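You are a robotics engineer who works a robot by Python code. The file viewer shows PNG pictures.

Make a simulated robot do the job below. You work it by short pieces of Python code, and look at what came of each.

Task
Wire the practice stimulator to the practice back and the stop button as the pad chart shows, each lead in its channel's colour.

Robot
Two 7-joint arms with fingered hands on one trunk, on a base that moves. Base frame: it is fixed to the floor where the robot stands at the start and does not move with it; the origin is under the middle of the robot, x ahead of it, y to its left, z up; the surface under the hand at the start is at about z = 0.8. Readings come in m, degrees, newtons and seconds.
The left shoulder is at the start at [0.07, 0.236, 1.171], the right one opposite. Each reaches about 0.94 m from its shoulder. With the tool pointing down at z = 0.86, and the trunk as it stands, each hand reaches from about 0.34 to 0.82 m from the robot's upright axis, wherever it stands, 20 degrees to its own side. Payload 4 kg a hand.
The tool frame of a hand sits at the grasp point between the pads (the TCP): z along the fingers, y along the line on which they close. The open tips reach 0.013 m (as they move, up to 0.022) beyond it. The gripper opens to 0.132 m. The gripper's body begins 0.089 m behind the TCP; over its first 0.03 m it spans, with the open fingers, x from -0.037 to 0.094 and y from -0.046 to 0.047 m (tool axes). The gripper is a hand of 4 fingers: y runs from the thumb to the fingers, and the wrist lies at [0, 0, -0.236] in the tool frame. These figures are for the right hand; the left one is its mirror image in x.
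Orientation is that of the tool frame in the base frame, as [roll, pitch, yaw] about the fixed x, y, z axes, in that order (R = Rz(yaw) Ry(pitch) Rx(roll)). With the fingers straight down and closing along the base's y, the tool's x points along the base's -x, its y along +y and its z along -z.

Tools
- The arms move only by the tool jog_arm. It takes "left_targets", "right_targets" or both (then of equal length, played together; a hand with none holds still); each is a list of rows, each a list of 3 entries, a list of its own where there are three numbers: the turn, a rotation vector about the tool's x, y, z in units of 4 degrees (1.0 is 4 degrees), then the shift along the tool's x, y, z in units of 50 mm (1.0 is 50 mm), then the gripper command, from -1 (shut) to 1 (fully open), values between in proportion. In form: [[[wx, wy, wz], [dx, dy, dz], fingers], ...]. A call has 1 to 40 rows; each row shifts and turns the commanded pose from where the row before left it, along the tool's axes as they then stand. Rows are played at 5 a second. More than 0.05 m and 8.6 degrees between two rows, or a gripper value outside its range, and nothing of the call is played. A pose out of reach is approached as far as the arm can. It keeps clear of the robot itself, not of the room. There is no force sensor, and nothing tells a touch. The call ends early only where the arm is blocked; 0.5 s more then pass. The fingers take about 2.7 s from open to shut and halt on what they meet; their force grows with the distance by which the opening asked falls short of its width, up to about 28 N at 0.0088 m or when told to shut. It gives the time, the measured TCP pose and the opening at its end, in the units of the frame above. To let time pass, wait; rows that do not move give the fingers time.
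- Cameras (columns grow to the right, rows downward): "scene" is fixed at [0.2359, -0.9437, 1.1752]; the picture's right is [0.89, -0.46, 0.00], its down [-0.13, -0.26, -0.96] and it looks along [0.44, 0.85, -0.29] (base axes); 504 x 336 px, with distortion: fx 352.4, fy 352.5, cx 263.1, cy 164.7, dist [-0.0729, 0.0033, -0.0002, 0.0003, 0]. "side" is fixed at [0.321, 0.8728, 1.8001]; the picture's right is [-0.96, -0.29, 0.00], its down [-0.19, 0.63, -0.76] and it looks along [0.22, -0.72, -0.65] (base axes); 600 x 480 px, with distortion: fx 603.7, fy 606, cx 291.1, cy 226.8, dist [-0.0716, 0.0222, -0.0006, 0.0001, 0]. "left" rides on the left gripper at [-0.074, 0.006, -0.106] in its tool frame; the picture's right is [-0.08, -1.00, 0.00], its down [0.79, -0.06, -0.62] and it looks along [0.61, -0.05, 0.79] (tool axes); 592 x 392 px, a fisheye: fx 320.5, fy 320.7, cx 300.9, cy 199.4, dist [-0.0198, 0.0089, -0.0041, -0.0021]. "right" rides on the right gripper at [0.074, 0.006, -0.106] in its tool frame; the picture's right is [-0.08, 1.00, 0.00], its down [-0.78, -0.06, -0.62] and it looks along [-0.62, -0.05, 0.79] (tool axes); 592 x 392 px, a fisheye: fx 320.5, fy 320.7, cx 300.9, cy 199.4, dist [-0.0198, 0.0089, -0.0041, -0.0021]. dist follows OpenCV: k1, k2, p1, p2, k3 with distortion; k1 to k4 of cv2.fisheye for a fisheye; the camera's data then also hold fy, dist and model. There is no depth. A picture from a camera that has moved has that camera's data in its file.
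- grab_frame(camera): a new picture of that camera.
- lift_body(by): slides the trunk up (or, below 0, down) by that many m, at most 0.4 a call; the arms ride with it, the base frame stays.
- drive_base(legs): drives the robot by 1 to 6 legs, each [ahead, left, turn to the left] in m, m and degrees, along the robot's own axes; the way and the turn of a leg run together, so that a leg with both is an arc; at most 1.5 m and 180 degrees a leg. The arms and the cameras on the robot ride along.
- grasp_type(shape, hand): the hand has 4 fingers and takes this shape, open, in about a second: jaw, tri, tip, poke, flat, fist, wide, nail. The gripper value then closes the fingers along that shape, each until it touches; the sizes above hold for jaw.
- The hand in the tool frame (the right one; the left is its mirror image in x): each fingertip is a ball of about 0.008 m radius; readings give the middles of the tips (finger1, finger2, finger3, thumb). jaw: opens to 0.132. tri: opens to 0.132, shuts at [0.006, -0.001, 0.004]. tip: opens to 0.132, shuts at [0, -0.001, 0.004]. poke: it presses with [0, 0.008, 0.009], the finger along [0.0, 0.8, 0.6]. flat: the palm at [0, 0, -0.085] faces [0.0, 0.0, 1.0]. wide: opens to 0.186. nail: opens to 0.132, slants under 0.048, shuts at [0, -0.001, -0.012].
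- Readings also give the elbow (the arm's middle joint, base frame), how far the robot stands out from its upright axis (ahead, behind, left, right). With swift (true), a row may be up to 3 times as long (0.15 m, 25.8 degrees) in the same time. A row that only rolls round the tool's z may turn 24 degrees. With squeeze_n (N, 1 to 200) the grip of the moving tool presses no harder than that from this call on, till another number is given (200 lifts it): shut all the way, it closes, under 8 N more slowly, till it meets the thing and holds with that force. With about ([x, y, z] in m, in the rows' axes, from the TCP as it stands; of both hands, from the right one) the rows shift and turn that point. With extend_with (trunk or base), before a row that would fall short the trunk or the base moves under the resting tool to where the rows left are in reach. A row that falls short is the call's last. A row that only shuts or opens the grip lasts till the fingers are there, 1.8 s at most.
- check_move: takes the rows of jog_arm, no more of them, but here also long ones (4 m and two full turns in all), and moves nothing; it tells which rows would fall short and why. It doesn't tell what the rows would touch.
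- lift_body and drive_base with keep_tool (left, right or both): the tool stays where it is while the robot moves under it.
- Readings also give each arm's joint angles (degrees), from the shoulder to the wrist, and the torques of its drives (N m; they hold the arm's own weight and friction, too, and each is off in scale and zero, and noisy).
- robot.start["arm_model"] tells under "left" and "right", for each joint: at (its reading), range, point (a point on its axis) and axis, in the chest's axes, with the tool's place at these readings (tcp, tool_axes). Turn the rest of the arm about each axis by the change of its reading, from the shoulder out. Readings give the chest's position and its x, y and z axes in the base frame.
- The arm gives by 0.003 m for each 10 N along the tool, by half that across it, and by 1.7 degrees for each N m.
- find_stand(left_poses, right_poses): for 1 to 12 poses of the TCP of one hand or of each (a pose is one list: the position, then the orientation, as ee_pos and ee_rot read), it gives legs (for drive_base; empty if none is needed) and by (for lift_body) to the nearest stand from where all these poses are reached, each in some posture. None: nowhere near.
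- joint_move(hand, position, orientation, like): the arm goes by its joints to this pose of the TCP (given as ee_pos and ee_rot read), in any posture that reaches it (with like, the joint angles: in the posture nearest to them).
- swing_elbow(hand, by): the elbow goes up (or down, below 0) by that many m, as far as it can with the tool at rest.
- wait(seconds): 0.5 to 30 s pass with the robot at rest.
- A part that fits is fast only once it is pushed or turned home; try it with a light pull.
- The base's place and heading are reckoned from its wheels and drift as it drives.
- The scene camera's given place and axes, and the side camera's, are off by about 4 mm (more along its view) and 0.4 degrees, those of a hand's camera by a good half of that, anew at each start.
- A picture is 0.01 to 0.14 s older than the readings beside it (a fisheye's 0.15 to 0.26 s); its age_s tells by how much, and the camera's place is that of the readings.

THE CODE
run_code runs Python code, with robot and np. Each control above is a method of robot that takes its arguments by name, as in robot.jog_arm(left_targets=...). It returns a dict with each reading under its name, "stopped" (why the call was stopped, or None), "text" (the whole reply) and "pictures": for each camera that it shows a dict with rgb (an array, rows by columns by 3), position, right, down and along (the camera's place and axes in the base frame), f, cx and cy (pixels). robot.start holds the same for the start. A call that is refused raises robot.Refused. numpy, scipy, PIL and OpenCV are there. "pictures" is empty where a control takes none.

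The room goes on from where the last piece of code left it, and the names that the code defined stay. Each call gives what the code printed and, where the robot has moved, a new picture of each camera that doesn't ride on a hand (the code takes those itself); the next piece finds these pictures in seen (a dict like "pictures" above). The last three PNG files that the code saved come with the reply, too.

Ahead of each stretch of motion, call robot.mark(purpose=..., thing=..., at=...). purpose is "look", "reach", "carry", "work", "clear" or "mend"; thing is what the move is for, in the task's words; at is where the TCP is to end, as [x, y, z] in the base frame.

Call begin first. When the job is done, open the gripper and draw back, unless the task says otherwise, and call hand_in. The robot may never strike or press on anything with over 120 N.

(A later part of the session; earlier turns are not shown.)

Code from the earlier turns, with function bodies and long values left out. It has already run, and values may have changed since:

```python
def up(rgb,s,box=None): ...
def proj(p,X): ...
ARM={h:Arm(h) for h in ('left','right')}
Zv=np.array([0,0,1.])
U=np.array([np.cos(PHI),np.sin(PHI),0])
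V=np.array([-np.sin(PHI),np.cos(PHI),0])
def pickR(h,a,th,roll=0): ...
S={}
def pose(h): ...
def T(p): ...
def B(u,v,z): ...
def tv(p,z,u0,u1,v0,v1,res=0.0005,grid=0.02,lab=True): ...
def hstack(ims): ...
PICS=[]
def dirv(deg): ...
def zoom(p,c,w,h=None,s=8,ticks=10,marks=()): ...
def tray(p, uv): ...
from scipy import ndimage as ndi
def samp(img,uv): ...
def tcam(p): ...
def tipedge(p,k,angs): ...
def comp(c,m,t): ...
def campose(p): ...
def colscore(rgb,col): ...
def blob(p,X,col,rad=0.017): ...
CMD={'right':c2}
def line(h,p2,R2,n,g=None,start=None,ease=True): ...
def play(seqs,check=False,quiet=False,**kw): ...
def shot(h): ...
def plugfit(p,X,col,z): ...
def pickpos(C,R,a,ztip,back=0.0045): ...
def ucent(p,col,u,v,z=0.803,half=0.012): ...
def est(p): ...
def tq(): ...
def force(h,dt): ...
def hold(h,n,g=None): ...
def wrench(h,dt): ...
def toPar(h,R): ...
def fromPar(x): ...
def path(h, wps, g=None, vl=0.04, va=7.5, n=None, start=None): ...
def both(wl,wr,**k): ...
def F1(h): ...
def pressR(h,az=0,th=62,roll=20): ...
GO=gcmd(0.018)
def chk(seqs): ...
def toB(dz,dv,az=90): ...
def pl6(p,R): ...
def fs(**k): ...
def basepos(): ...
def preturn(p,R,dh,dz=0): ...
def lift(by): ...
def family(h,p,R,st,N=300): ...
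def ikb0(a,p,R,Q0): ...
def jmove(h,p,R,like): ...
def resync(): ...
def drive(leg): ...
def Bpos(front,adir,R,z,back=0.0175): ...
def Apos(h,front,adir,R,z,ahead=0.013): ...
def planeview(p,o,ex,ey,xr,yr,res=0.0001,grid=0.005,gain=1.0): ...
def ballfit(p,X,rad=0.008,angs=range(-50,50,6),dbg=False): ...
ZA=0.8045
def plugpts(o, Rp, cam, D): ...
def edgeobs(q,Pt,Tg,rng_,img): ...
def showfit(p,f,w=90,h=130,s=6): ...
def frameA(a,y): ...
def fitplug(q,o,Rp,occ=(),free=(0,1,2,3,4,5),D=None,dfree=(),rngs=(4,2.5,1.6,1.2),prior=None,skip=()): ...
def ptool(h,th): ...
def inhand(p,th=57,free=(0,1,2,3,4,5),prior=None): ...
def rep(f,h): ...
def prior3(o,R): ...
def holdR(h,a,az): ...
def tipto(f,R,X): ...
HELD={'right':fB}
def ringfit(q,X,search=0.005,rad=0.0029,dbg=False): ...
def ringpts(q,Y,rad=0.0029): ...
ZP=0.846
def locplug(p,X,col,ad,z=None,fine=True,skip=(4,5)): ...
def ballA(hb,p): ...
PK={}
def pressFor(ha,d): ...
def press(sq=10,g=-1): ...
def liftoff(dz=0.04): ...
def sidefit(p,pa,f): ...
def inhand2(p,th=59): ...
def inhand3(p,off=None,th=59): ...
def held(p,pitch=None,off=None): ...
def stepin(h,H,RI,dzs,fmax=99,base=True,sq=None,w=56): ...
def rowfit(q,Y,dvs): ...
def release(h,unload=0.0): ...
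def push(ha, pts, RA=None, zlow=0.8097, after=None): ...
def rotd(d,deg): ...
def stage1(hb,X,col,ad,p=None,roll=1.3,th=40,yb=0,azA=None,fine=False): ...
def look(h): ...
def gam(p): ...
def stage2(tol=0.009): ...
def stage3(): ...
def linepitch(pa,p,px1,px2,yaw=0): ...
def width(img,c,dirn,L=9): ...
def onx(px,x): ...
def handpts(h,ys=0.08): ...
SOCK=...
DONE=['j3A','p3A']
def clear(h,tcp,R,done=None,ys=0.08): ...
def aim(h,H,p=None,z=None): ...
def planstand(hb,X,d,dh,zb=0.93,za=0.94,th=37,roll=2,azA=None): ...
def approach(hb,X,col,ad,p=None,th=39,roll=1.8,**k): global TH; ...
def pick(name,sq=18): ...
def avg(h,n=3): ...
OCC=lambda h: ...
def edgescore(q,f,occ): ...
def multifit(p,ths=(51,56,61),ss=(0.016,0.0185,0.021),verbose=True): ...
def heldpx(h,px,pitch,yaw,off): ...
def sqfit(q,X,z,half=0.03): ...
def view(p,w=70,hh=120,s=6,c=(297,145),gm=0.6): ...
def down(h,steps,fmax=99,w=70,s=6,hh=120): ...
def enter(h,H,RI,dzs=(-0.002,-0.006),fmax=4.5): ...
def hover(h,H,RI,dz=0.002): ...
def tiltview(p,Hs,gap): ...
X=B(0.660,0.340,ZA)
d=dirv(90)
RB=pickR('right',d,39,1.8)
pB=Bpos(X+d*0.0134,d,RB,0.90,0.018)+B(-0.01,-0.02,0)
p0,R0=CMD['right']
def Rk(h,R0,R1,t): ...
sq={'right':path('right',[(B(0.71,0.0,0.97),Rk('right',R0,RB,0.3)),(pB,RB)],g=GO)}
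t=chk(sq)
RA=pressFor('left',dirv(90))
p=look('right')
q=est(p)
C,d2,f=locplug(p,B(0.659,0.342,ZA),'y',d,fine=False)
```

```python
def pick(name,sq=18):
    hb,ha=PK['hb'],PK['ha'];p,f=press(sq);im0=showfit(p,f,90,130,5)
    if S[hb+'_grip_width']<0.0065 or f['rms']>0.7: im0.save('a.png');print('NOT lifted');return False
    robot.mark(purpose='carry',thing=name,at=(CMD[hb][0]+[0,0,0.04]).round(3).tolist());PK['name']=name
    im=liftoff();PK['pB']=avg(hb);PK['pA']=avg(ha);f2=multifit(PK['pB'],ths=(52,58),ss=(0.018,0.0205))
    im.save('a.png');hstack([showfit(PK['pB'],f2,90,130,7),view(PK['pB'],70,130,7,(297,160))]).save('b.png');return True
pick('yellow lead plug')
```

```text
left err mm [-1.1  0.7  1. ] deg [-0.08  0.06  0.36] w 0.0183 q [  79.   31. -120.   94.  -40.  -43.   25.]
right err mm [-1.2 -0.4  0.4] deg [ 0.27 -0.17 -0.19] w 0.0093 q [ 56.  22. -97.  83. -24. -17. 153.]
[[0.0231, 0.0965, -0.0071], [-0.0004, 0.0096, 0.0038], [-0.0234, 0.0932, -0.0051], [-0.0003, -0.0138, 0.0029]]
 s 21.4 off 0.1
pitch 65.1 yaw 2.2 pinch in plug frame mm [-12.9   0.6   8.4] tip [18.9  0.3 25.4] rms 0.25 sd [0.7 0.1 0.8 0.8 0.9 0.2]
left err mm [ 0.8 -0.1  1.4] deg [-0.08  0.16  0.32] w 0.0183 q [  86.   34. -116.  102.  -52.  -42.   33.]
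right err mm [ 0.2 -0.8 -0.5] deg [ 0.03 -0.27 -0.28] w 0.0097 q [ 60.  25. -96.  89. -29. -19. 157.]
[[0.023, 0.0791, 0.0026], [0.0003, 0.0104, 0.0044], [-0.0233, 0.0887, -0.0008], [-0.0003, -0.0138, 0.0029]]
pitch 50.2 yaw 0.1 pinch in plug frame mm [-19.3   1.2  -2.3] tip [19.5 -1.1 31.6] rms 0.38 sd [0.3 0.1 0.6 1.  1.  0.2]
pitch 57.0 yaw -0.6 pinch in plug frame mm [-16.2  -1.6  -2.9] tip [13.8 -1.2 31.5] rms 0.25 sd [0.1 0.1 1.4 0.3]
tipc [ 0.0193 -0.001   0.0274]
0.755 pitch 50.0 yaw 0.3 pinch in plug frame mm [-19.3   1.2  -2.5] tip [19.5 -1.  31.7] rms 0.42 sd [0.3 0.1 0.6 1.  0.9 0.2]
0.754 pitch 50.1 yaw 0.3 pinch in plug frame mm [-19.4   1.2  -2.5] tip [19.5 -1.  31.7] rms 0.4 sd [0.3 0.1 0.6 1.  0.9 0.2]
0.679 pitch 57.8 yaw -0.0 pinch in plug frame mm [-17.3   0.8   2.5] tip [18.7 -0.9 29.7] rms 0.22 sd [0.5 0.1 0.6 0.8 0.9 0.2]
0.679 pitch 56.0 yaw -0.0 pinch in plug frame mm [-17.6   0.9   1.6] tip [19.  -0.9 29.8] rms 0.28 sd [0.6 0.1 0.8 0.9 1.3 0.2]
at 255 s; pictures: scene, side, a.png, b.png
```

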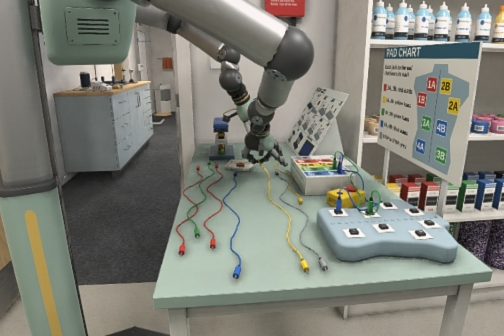

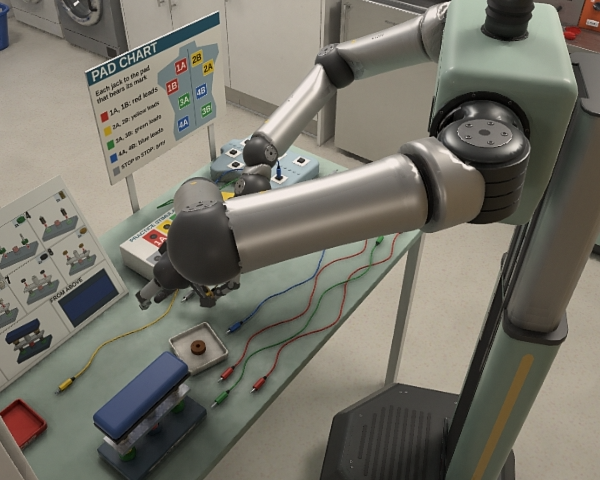

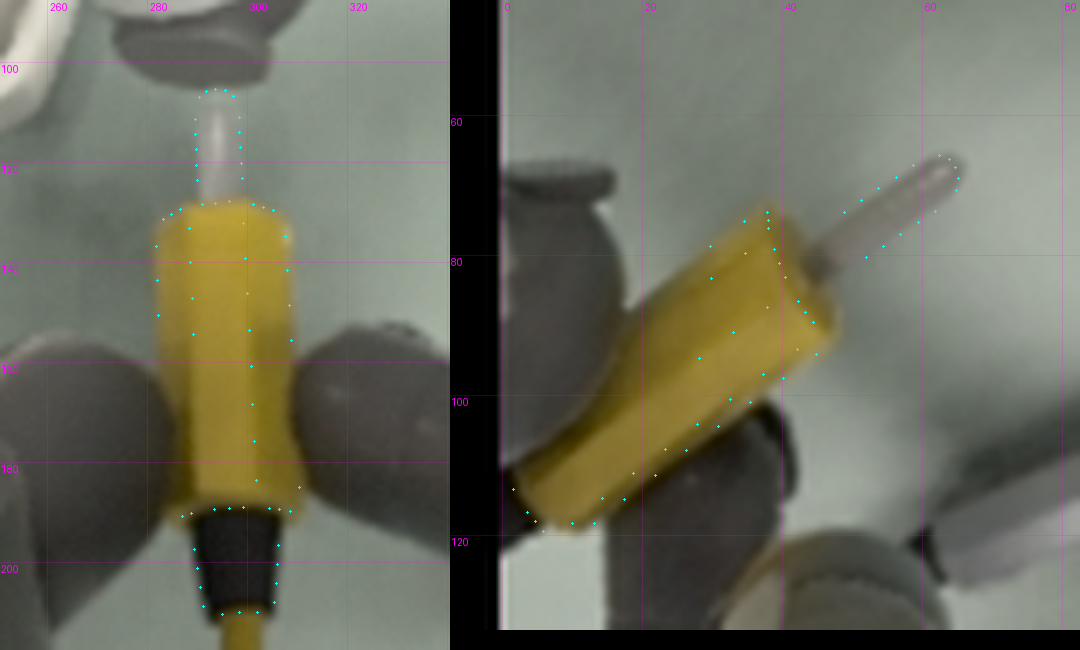

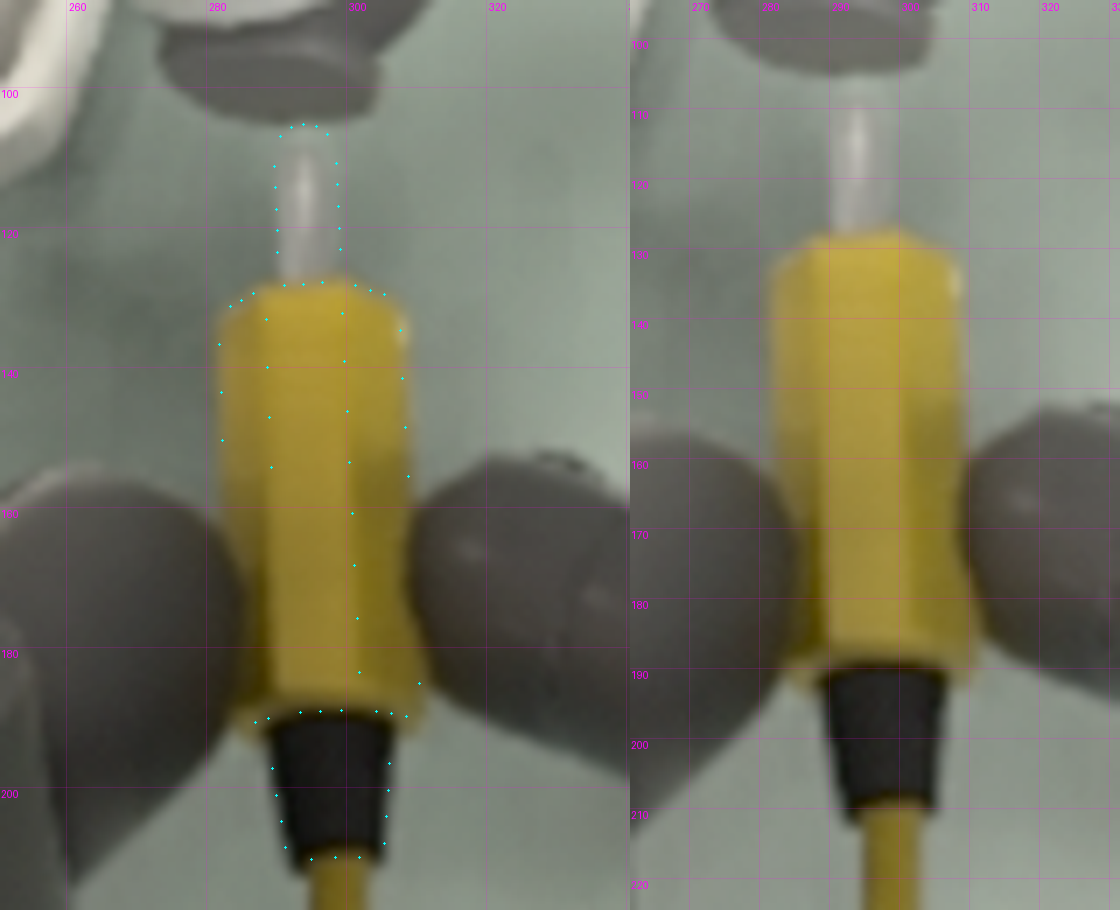

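```python
h='right';f=heldpx(h,(294.0,111.3),56,0.0,-0.001);HELD[h]=f
H=B(*SOCK['p2A'])+B(0,0.005,0)
RI=holdR(h,f['a'],25);print(clear(h,tipto(f,RI,H-[0,0,0.014]),RI))
p0,R0=CMD[h];tg=tipto(f,RI,H+[0,0,0.03])
wps=[(B(0.64,0.2,0.98),Rk(h,R0,RI,0.25)),(B(0.66,-0.06,1.06),Rk(h,R0,RI,0.75)),(B(0.80,-0.15,1.04),RI),(B(0.965,-0.17,1.0),RI),(tg+B(0.018,0.014,0.025),RI),(tg,RI)]
sq={h:path(h,wps,vl=0.045)};t=chk(sq);print(len(sq[h]),t)
def arrive(h,H,sq,name,search=0.012):
    f=HELD[h];robot.mark(purpose='carry',thing=name,at=(sq[h][-1][0]-[0,0,0.04]).round(3).tolist())
    r=play({k:v+v[-1:] for k,v in sq.items()},squeeze_n=22);p=avg(h);q=est(p);Y,c=ringfit(q,H,search);print('ring',T(Y),round(c,2))
    up(gam(p)['rgb'],2).save('a.png')
    hstack([zoom(gam(p),(297,135),150,190,5,20,marks=ringpts(q,Y)+[proj(tcam(p),f['tipc'])]),view(p,70,130,7,(297,160))]).save('b.png');return p,Y
if t.startswith('every'): p,Y=arrive(h,H,sq,'yellow lead plug to pad 2A')
```

```text
tipc [16.9 -1.2 31.3]
thumb 125(p3A) | f2 74(p3A) | spare_lo 33(p3A) | spare_hi 42(p3A) | cam 141(p3A)
26 right hand would fall short: row 10, 11, 12, 13, 14 (row 10: joint 4 at its end (1 is at the shoulder); short by 0.031 m and 7.0 degrees; another posture of the arm reaches the last pose; with extend_with the robot looks for a place from which the rows are in reach)
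at 255 s; pictures: scene, side
```

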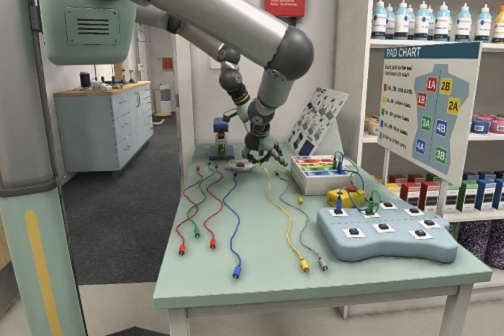

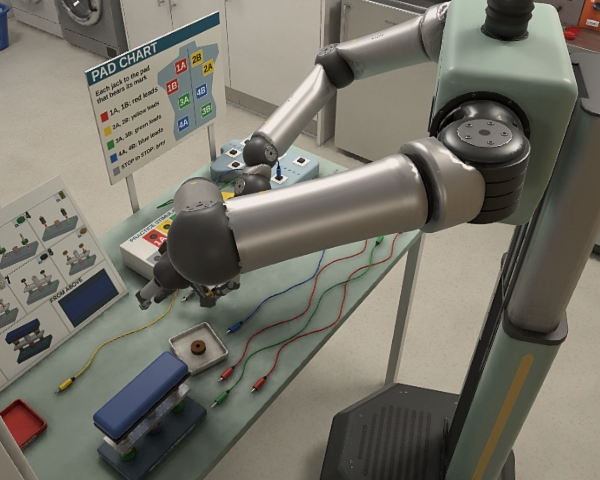

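```python
for w2,w3,t2 in[(B(0.70,-0.05,0.99),B(0.82,-0.15,1.0),0.6),(B(0.72,-0.04,0.98),B(0.84,-0.15,0.99),0.55),(B(0.74,-0.04,0.98),B(0.85,-0.15,0.99),0.5)]:
    wps=[(B(0.66,0.2,0.96),Rk(h,R0,RI,0.2)),(w2,Rk(h,R0,RI,t2)),(w3,Rk(h,R0,RI,0.9)),(B(0.965,-0.17,0.99),RI),(tg+B(0.018,0.014,0.025),RI),(tg,RI)]
    sq={h:path(h,wps,vl=0.045)};t=chk(sq);print(len(sq[h]),t)
    if t.startswith('every'): break
if t.startswith('every'): p,Y=arrive(h,H,sq,'yellow lead plug to pad 2A')
```

```text
24 every row is in reach
right err mm [0.5 1.6 4.2] deg [ 0.33  0.1  -0.25] w 0.0083 q [  69.   80. -100.   92.  -26.   -9.    5.]
ring [ 0.9339 -0.2082  0.846 ] 0.87
at 261 s; pictures: scene, side, a.png, b.png
```

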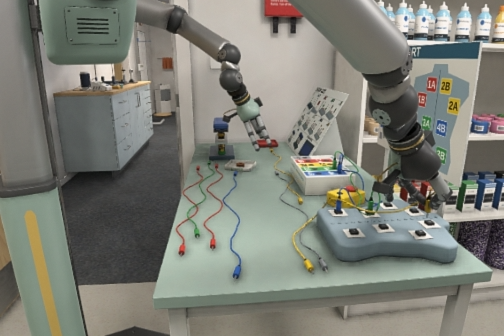

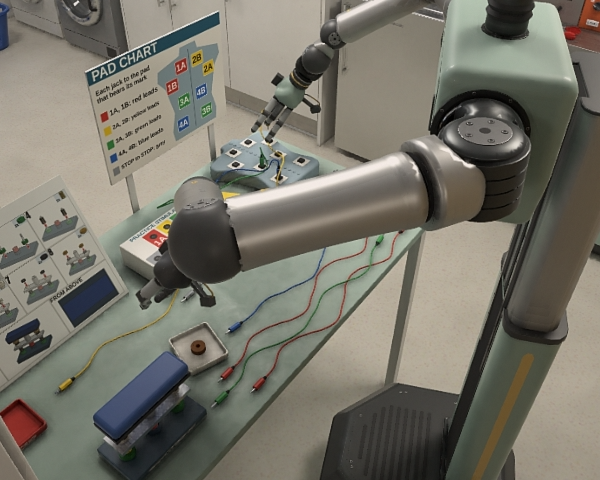

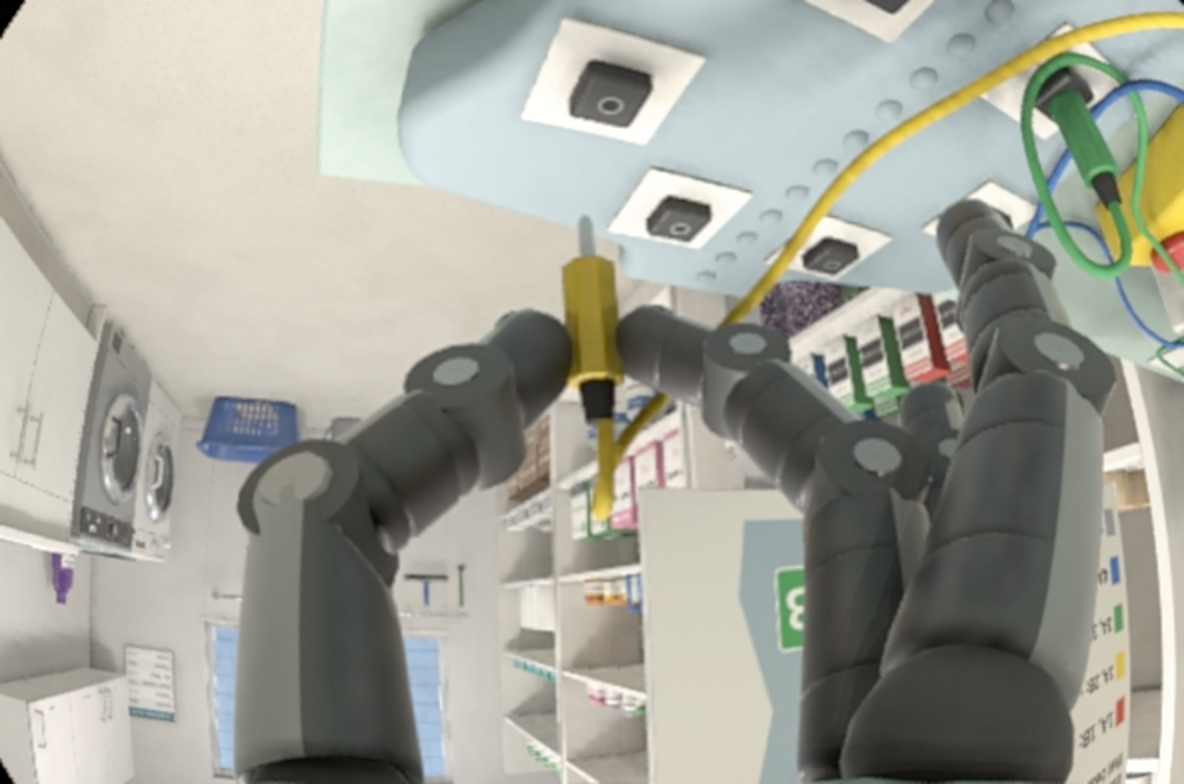

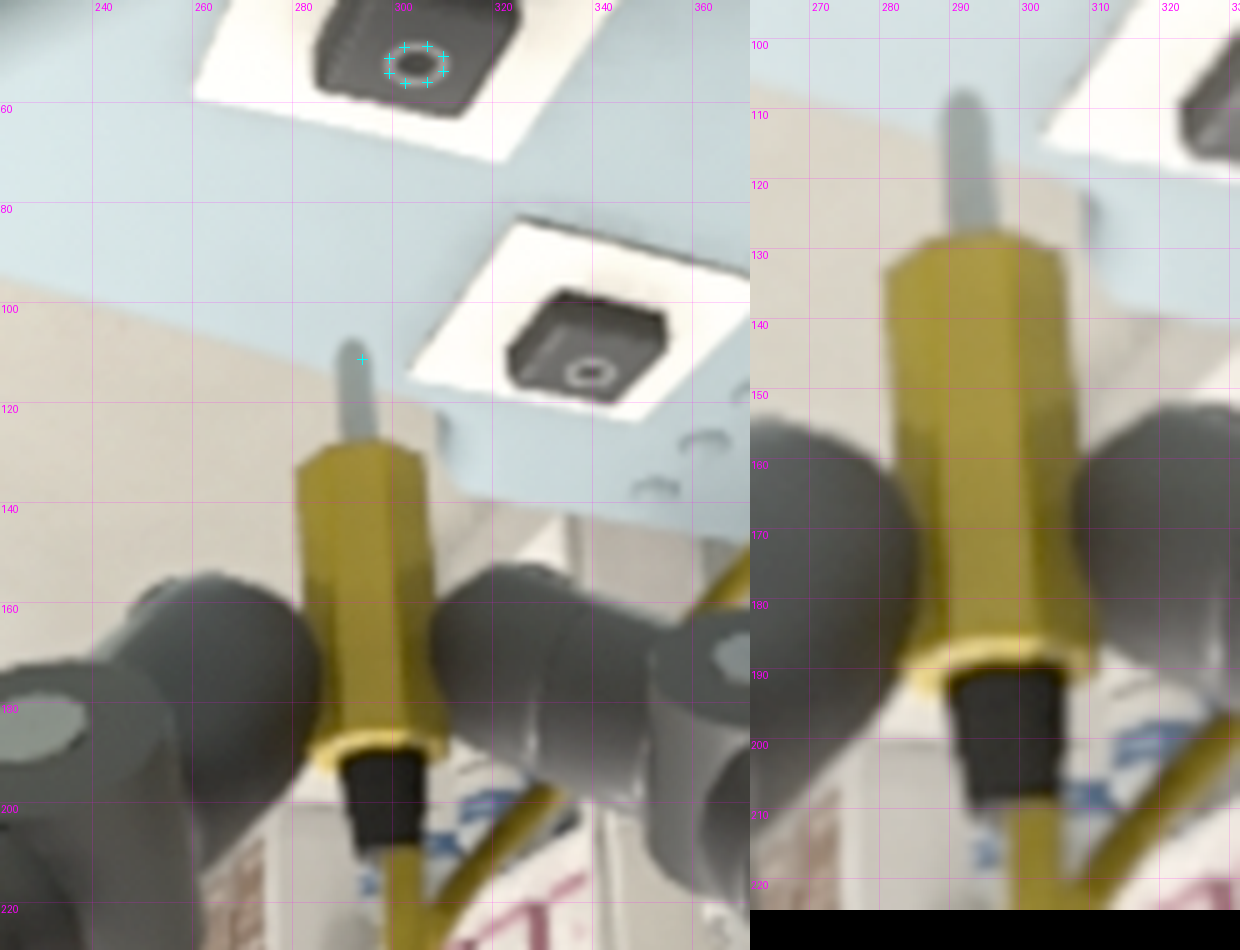

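```python
def padfit(q,X,SQ=0.038,z=0.838,verbose=True):
    # white square's edges in a top view; gives the socket in the frame of the picture's pose
    X=X.copy();X[2]=z;g=q['rgb'].astype(float)[...,0]*2-q['rgb'].astype(float)[...,2];cam=q['position']
    for it in range(2):
        e={}
        for nm,a,b in(('u',U,V),('v',V,U)):
            for sg in(1,-1):
                t=np.arange(0.014,0.0245,0.0001);s=np.r_[np.arange(-0.017,-0.0105,0.001),np.arange(0.011,0.0175,0.001)] if (nm=='u' and sg==1) else np.arange(-0.016,0.0165,0.001)
                uv=proj(q,X+sg*t[:,None,None]*a+s[None,:,None]*b);pr=samp(g,uv);d=-ndi.gaussian_filter1d(pr,3,axis=0,order=1)
                ok=(uv[...,1].min(0)>1);pos=t[d.argmax(0)];w=d.max(0)*ok;m=w>0.5*np.percentile(w,80);e[nm,sg]=np.median(pos[m]) if m.any() and w.max()>0 else np.nan
        X=X+U*np.nan_to_num((e['u',1]-e['u',-1])/2)+V*np.nan_to_num((e['v',1]-e['v',-1])/2)
    su,sv=e['u',1]+e['u',-1],e['v',1]+e['v',-1];k=SQ/sv;Xk=cam+(X-cam)*k
    if verbose: print(' pad size',round(su*1000,2),round(sv*1000,2),'centre',T(X),'scaled',T(Xk),end=' ')
    return k,Xk
def hole(p,H,search=0.006):
    q=est(p);Y,c=ringfit(q,H,search);k,Xk=padfit(q,Y+dirv(25)*0.001);cam=q['position'];r=Y-cam;Yk=cam+r*(Xk[2]+0.0075-cam[2])/r[2];print('ring',T(Y),round(c,2),'->',T(Yk));return Yk
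cands=[pp for pp in PICS if pp['h']=='right' and pp.get('cmd') is not None and abs(T(pp['cmd'][0])[0]-0.80)<0.01 and abs(T(pp['cmd'][0])[1]+0.085)<0.01]
last=None
for pp in cands:
    key=(tuple(pp['cmd'][0].round(5)),pp['age_s'])
    if key==last: continue
    last=key;tip=pp['cmd'][0]+pp['cmd'][1]@np.array([0.0169,-0.0029,0.0323]);print('tip',T(tip-Zv*0.002),end='');hole(pp,B(0.804,-0.084,ZP))
print();Yk=hole(p,Y)
```

```text
tip [ 0.8035 -0.0845  0.8795] pad size 37.55 37.5 centre [ 0.8034 -0.0842  0.838 ] scaled [ 0.8048 -0.0835  0.8362] ring [ 0.8026 -0.0844  0.846 ] 0.86 -> [ 0.8046 -0.0835  0.8437]
tip [ 0.8045 -0.0861  0.8476] pad size 37.75 37.8 centre [ 0.8051 -0.0838  0.838 ] scaled [ 0.8057 -0.0836  0.8375] ring [ 0.8041 -0.0844  0.846 ] 0.56 -> [ 0.8054 -0.0839  0.845 ]
tip [ 0.805  -0.0842  0.847 ] pad size 37.8 38.0 centre [ 0.8049 -0.0846  0.838 ] scaled [ 0.8049 -0.0846  0.838 ] ring [ 0.8037 -0.0853  0.846 ] 0.64 -> [ 0.8043 -0.085   0.8455]
tip [ 0.805  -0.0842  0.843 ] pad size 36.35 36.6 centre [ 0.8006 -0.0858  0.838 ] scaled [ 0.8048 -0.084   0.8344] ring [ 0.7992 -0.0864  0.846 ] 0.63 -> [ 0.8043 -0.0842  0.8419]
tip [ 0.805  -0.0842  0.843 ] pad size 37.75 38.0 centre [ 0.8045 -0.0841  0.838 ] scaled [ 0.8045 -0.0841  0.838 ] ring [ 0.8034 -0.0845  0.846 ] 0.53 -> [ 0.8041 -0.0842  0.8455]
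tip [ 0.805  -0.0842  0.838 ] pad size 37.35 37.0 centre [ 0.8028 -0.0853  0.838 ] scaled [ 0.8058 -0.084   0.8356] ring [ 0.8012 -0.0859  0.846 ] 0.56 -> [ 0.8051 -0.0842  0.8431]
tip [ 0.805  -0.0842  0.827 ] pad size 40.2 40.45 centre [ 0.8114 -0.0863  0.838 ] scaled [ 0.8041 -0.0891  0.8427] ring [ 0.8102 -0.0822  0.846 ] 0.26 -> [ 0.8031 -0.0852  0.8502]
tip [ 0.8025 -0.086   0.832 ] pad size 36.4 36.6 centre [ 0.7998 -0.0876  0.838 ] scaled [ 0.804  -0.0859  0.8348] ring [ 0.7984 -0.0882  0.846 ] 0.47 -> [ 0.8038 -0.086   0.8423]
tip [ 0.8025 -0.086   0.828 ] pad size 36.0 36.4 centre [ 0.7964 -0.0753  0.838 ] scaled [ 0.8011 -0.0728  0.8346] ring [ 0.7978 -0.0778  0.846 ] 0.24 -> [ 0.8039 -0.0747  0.8421]
tip [ 0.8025 -0.086   0.825 ] pad size 38.8 37.25 centre [ 0.7999 -0.074   0.838 ] scaled [ 0.8022 -0.0728  0.8365] ring [ 0.7978 -0.0778  0.846 ] 0.24 -> [ 0.8011 -0.0761  0.844 ]
tip [ 0.8025 -0.086   0.823 ] pad size 30.1 34.9 centre [ 0.8066 -0.0891  0.838 ] scaled [ 0.817  -0.0851  0.8315] ring [ 0.8044 -0.0849  0.846 ] 0.25 -> [ 0.8168 -0.0796  0.839 ]
tip [ 0.8025 -0.086   0.836 ] pad size 39.9 40.0 centre [ 0.8113 -0.082   0.838 ] scaled [ 0.8052 -0.0846  0.8423] ring [ 0.8084 -0.0804  0.846 ] 0.23 -> [ 0.8026 -0.083   0.8498]

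 pad size 37.4 37.4 centre [ 0.9349 -0.2078  0.838 ] scaled [ 0.9366 -0.207   0.836 ] ring [ 0.9339 -0.2082  0.846 ] 0.87 -> [ 0.9362 -0.2071  0.8435]
at 261 s; pictures: none, as the robot has not moved
```

```python
f=heldpx(h,(292.0,111.0),56,-1.5,-0.001);HELD[h]=f;RI=holdR(h,f['a'],25)
def hover(h,H,RI,dz=0.002,fn=None):
    f=HELD[h];tg=tipto(f,RI,H+[0,0,dz]);n=max(2,int(np.ceil(np.linalg.norm(tg-CMD[h][0])/0.012))+1)
    sq=line(h,tg,RI,n);r=play({h:sq+sq[-1:]},quiet=True);PK['tb']=tq()[h];p=avg(h,2);Yk=(fn or hole)(p,H);q=est(p)
    tip=p['cmd'][0]+p['cmd'][1]@f['tipc']-Zv*0.002;print(' tip',T(tip),'hole-tip mm',(T(Yk-tip)*1000).round(1),'err',(T(pose(h)[0]-CMD[h][0])*1000).round(1))
    return Yk,zoom(gam(p),(297,140),90,130,6,10,marks=ringpts(q,Yk)+[proj(q,tip)])
H=Yk;robot.mark(purpose='work',thing='yellow lead plug into pad 2A',at=tipto(f,RI,H+[0,0,-0.014]).round(3).tolist())
H,im=hover(h,H,RI,0.003);im.save('a.png')
```

```text
tipc [17.  -2.1 31.5]
 pad size 37.6 37.4 centre [ 0.9362 -0.2099  0.838 ] scaled [ 0.9381 -0.2092  0.8365] ring [ 0.938  -0.2092  0.8435] 0.72 -> [ 0.9374 -0.2095  0.844 ]
 tip [ 0.9362 -0.2071  0.8465] hole-tip mm [ 1.2 -2.3 -2.5] err [0.8 0.6 3.2]
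at 262 s; pictures: scene, side, a.png
```

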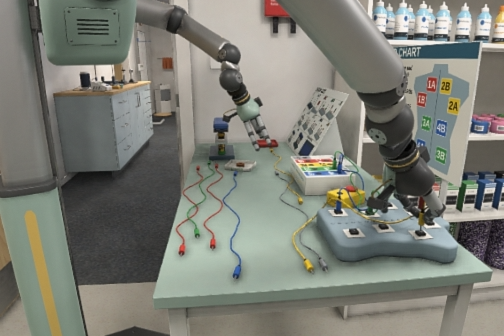

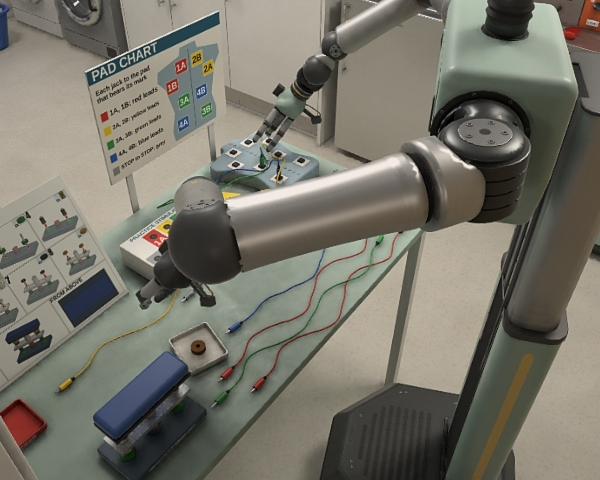

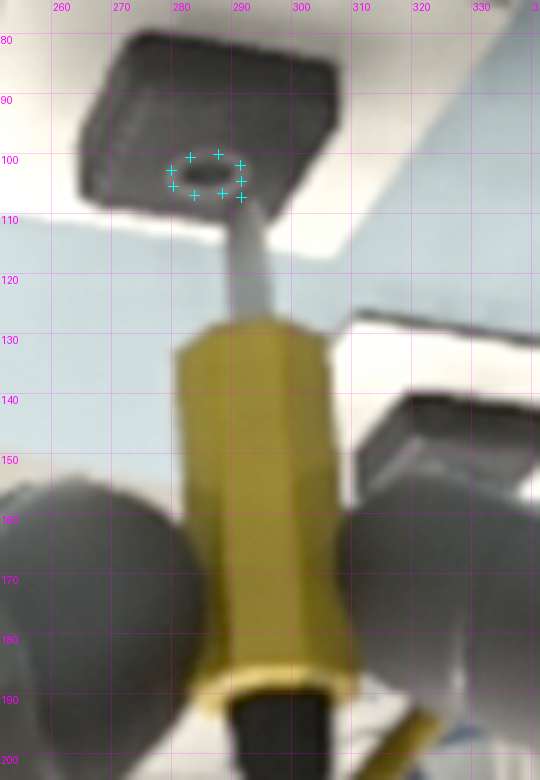

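```python
ims,F=enter(h,H,RI,(0.001,-0.004));hstack(ims).save('a.png')
```

```text
0.001 [ 1.5  1.  -1.8] [1.6 1.1 2.7] 0.0083
-0.004 [1.3 1.3 1.9] [ 1.7 -0.2  3.3] 0.0086
at 264 s; pictures: scene, side, a.png
```

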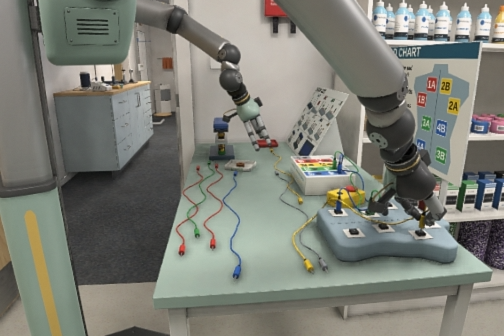

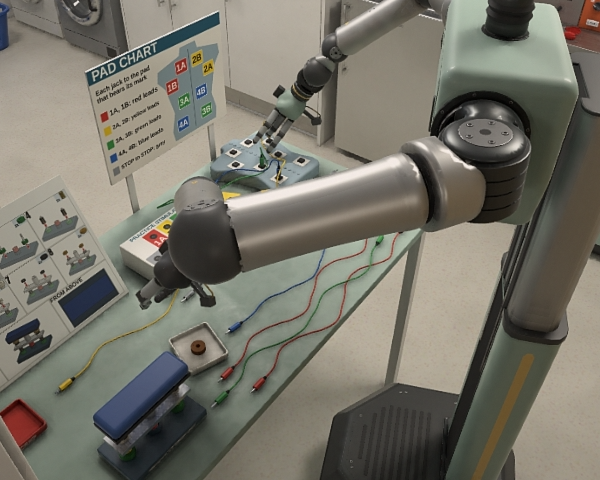

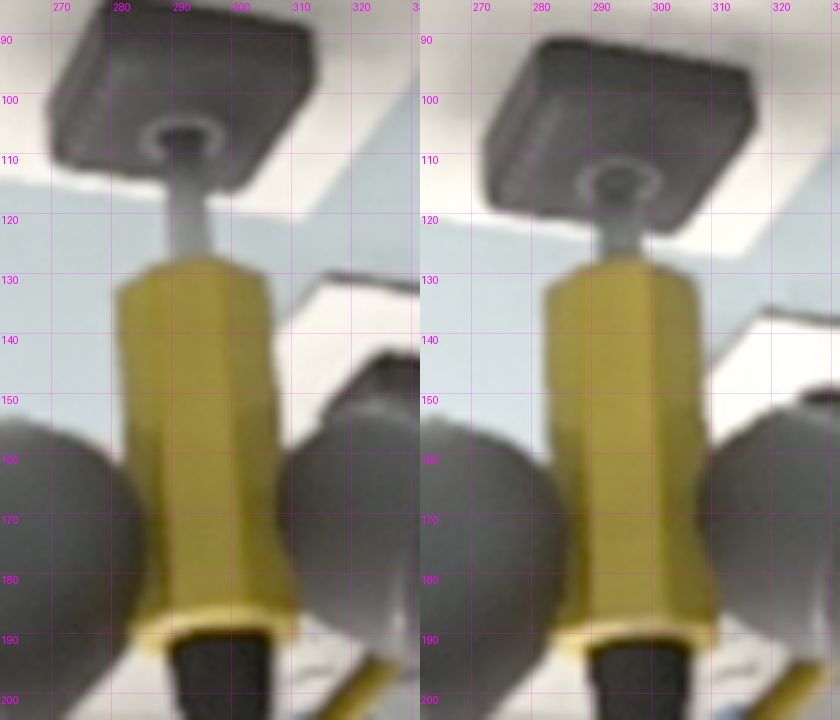

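```python
ims,F=down(h,[dirv(115)*0.0009-dirv(25)*0.0005-Zv*0.011,0.004,0.002],fmax=14.5);hstack(ims).save('a.png')
```

```text
[-0.0006  0.0009 -0.011 ] [ 0.3 -0.4  9.6] [2.  0.8 8.5] 0.0091
0.004 [-1.3 -0.6  9.9] [1.9 0.  7.9] 0.0092
0.002 [ 0.5  0.3 10.8] [ 1.9 -0.2  9.7] 0.0092
at 266 s; pictures: scene, side, a.png
```

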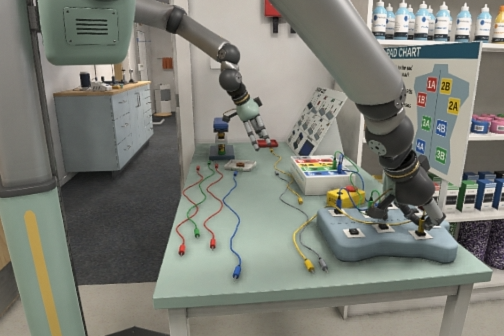

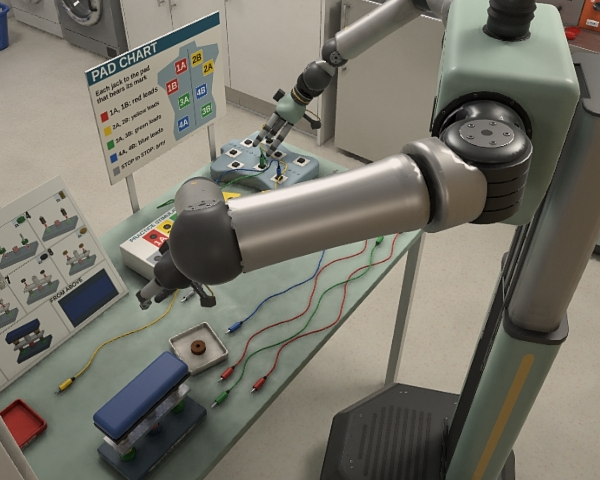

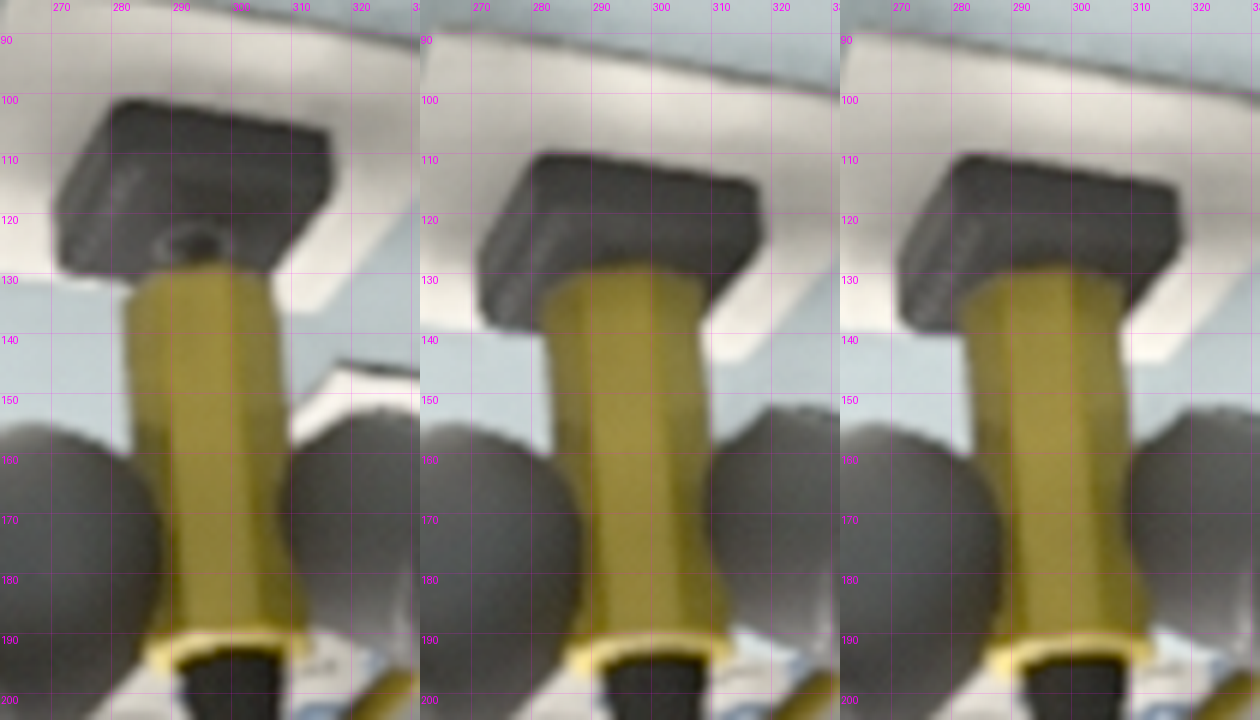

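```python
ims,F=down(h,[0.003,-0.0145])
if F[2]<-3:
    PK['name']='yellow lead plug in pad 2A';p=release(h,-0.002);ims.append(zoom(gam(p),(299,110),240,200,4,20));DONE.append('p2A')
hstack(ims).save('a.png')
sc=robot.grab_frame(camera='scene')['pictures']['scene'];sd=robot.grab_frame(camera='side')['pictures']['side']
hstack([zoom(gam(sc),(365,225),170,120,6,20),zoom(gam(sd),(280,170),120,100,6,20)]).save('b.png')
```

```text
0.003 [-1.2 -1.  16.6] [ 3.   1.3 12.2] 0.0095
-0.0145 [ 2.1  1.5 -6.6] [1.  0.1 0.2] 0.0085
at 271 s; pictures: scene, side, a.png, b.png
```

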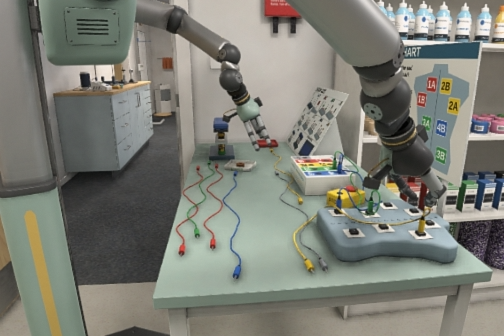

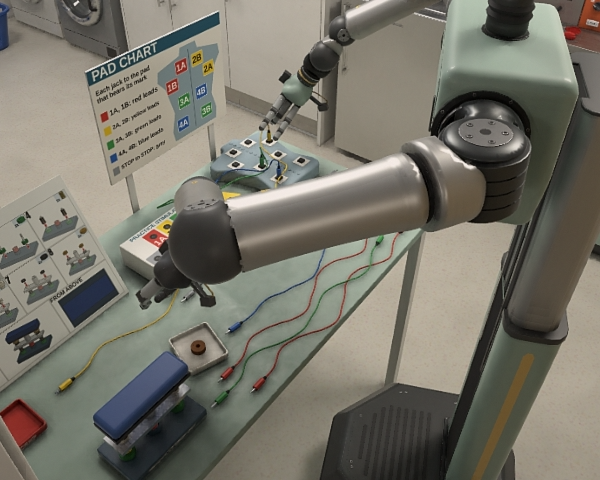

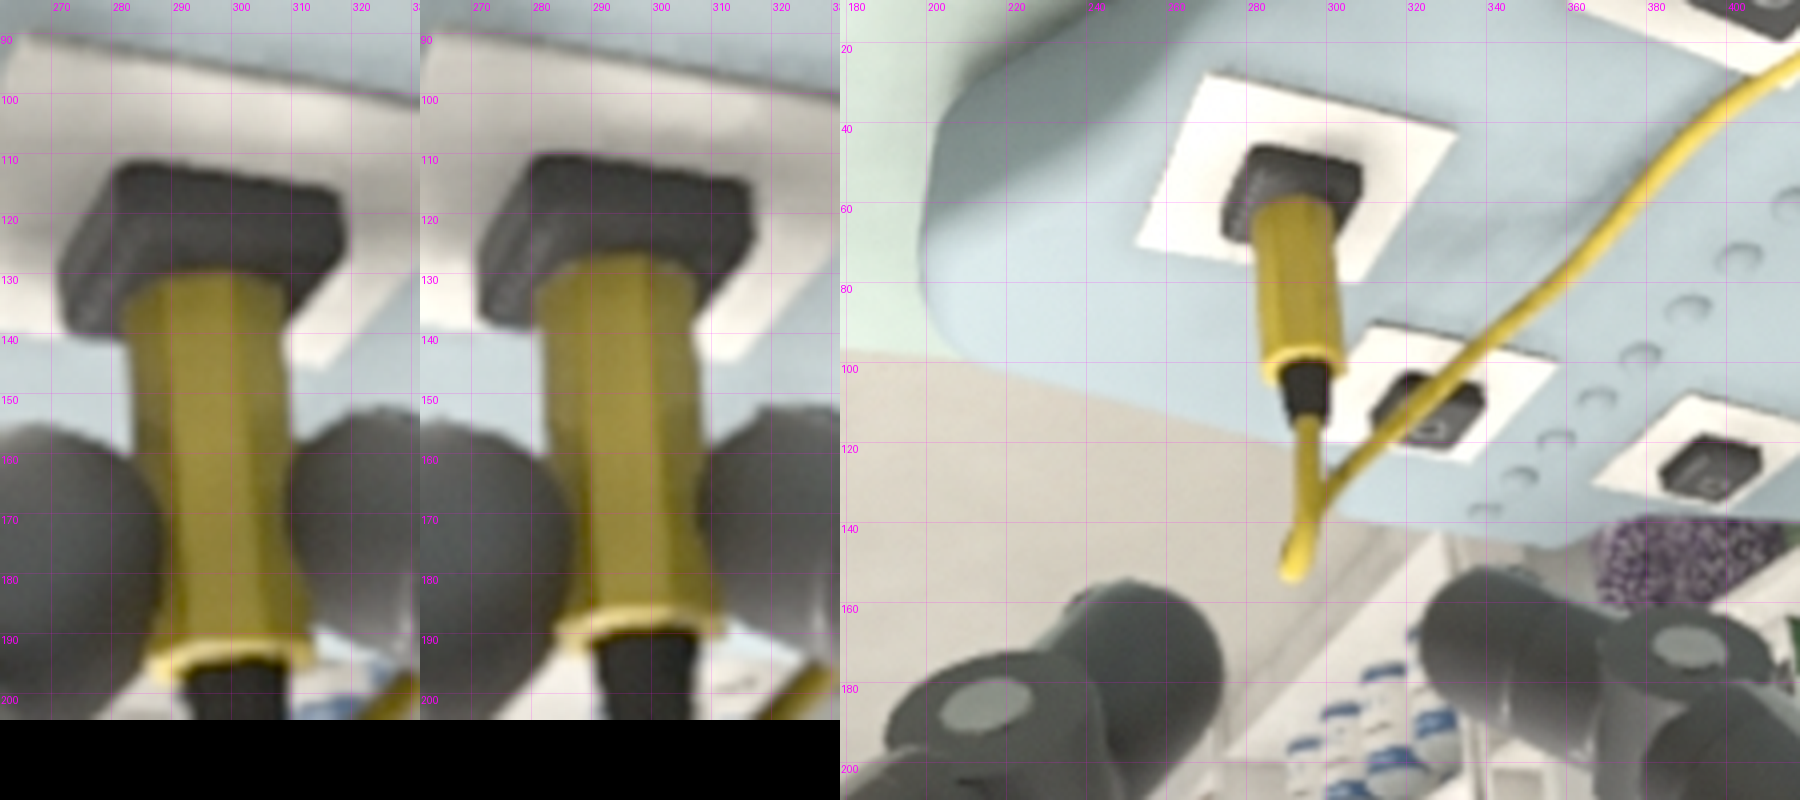

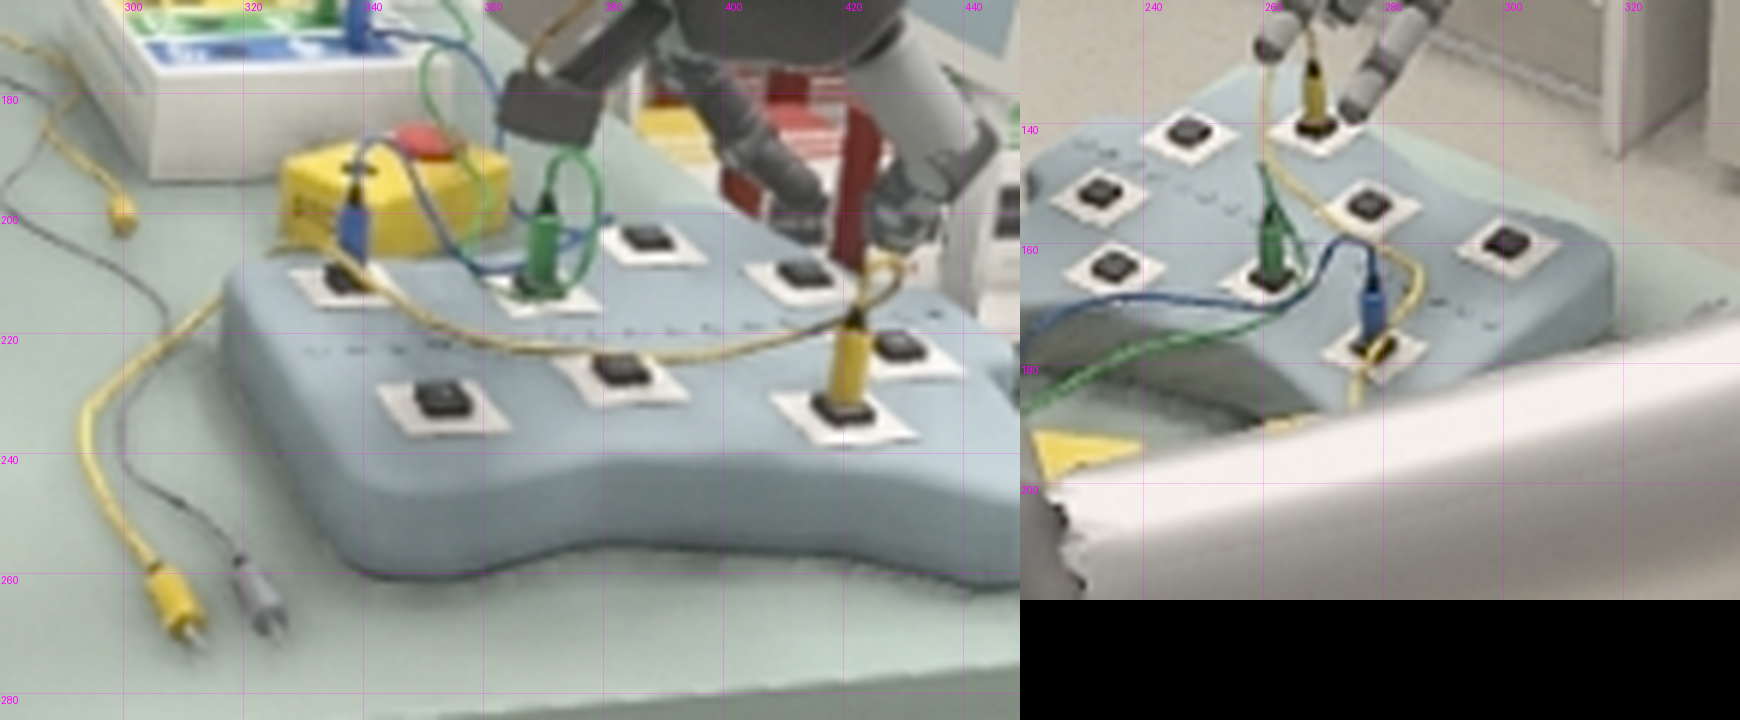

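```python
print(ARM['left'].lim)
X=B(0.645,-0.225,ZA);d=dirv(-90);dh=-47
(pB,RB),(pA,RA)=planstand('left',X,d,dh,zb=0.925,za=0.94)
RA0=pressFor('right',d);pA=preturn(B(0.67,-0.30,0.94)-RA0@F1('right'),RA0,dh)[0]
print(T(pB),toPar('left',RB),T(pA),toPar('right',RA),T(CMD['left'][0]),T(CMD['right'][0]),toPar('left',CMD['left'][1]),toPar('right',CMD['right'][1]))
pr,Rr=CMD['right'];pl,Rl=CMD['left']
sq=both([((pl+pB)/2+[0,0,0.02],Rk('left',Rl,RB,0.5)),(pB,RB)],[(pr+B(-0.02,0.05,0.065),Rk('right',Rr,RA,0.15)),(pA,RA)],g=GO);print(len(sq['left']),chk(sq))
```

```text
[[-1.1519  2.9671]
 [-0.4014  2.5656]
 [-2.5656  2.5656]
 [ 0.0349  2.5133]
 [-1.4661  1.4661]
 [-2.0071  2.0071]
 [-3.002   3.002 ]]
[0.697  0.1917 0.9286] [-32.3538 -18.0461  46.3307] [0.8622 0.1075 0.9751] [ -3.6947 -33.7304 142.0346] [0.685  0.4632 0.9204] [ 0.9179 -0.217   0.925 ] [  7.2594 -33.1463 -94.9322] [  3.983  -33.7952 114.5416]
23 every row is in reach
at 271 s; pictures: scene, side
```

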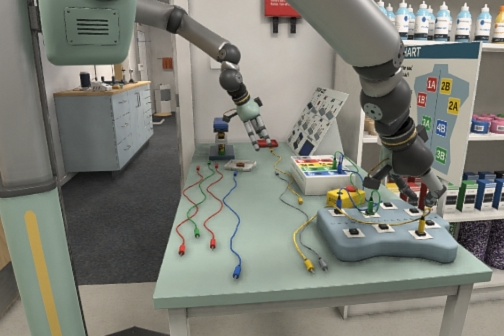

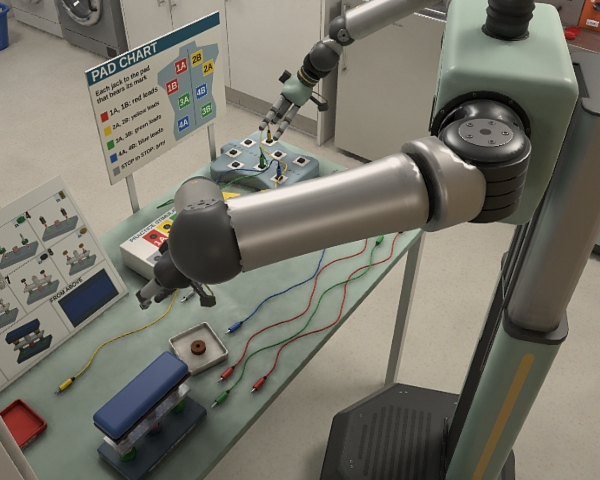

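```python
robot.mark(purpose='reach',thing='yellow lead, free plug',at=B(0.645,-0.24,0.815).round(3).tolist())
r=play(sq)
def overview(h,u0,u1,v0,v1,p=None):
    p=p or look(h);hstack([up(gam(p)['rgb'],1.5),tv(est(p),0.804,u0,u1,v0,v1,0.0004,0.02)]).save('a.png');return p
if not r['stopped']:
    r=drive([0,0,dh]);print(r['stopped']);p=overview('left',0.56,0.82,-0.33,-0.09)
    C,d2,f=locplug(p,B(0.695,-0.245,ZA),'y',d,fine=False)
```

```text
left err mm [-0.2 -0.7 -1.2] deg [-0.36 -0.14  0.31] w 0.0183 q [ 55.  29. -78. 103. -48. -28. 161.]
right err mm [0.5 1.  0.3] deg [-0.04 -0.14 -0.03] w 0.0183 q [  83.   41. -100.  104.  -63.  -41.   28.]
resync [ 1.6 -0.1  0.2] [-0.01 -0.03]
base [0.1992 0.0472 0.    ] -25.4
None
 plug [ 0.7097 -0.247   0.8045] dir -88.8 size [5.5 7.2] rms None
at 279 s; pictures: scene, side, a.png
```

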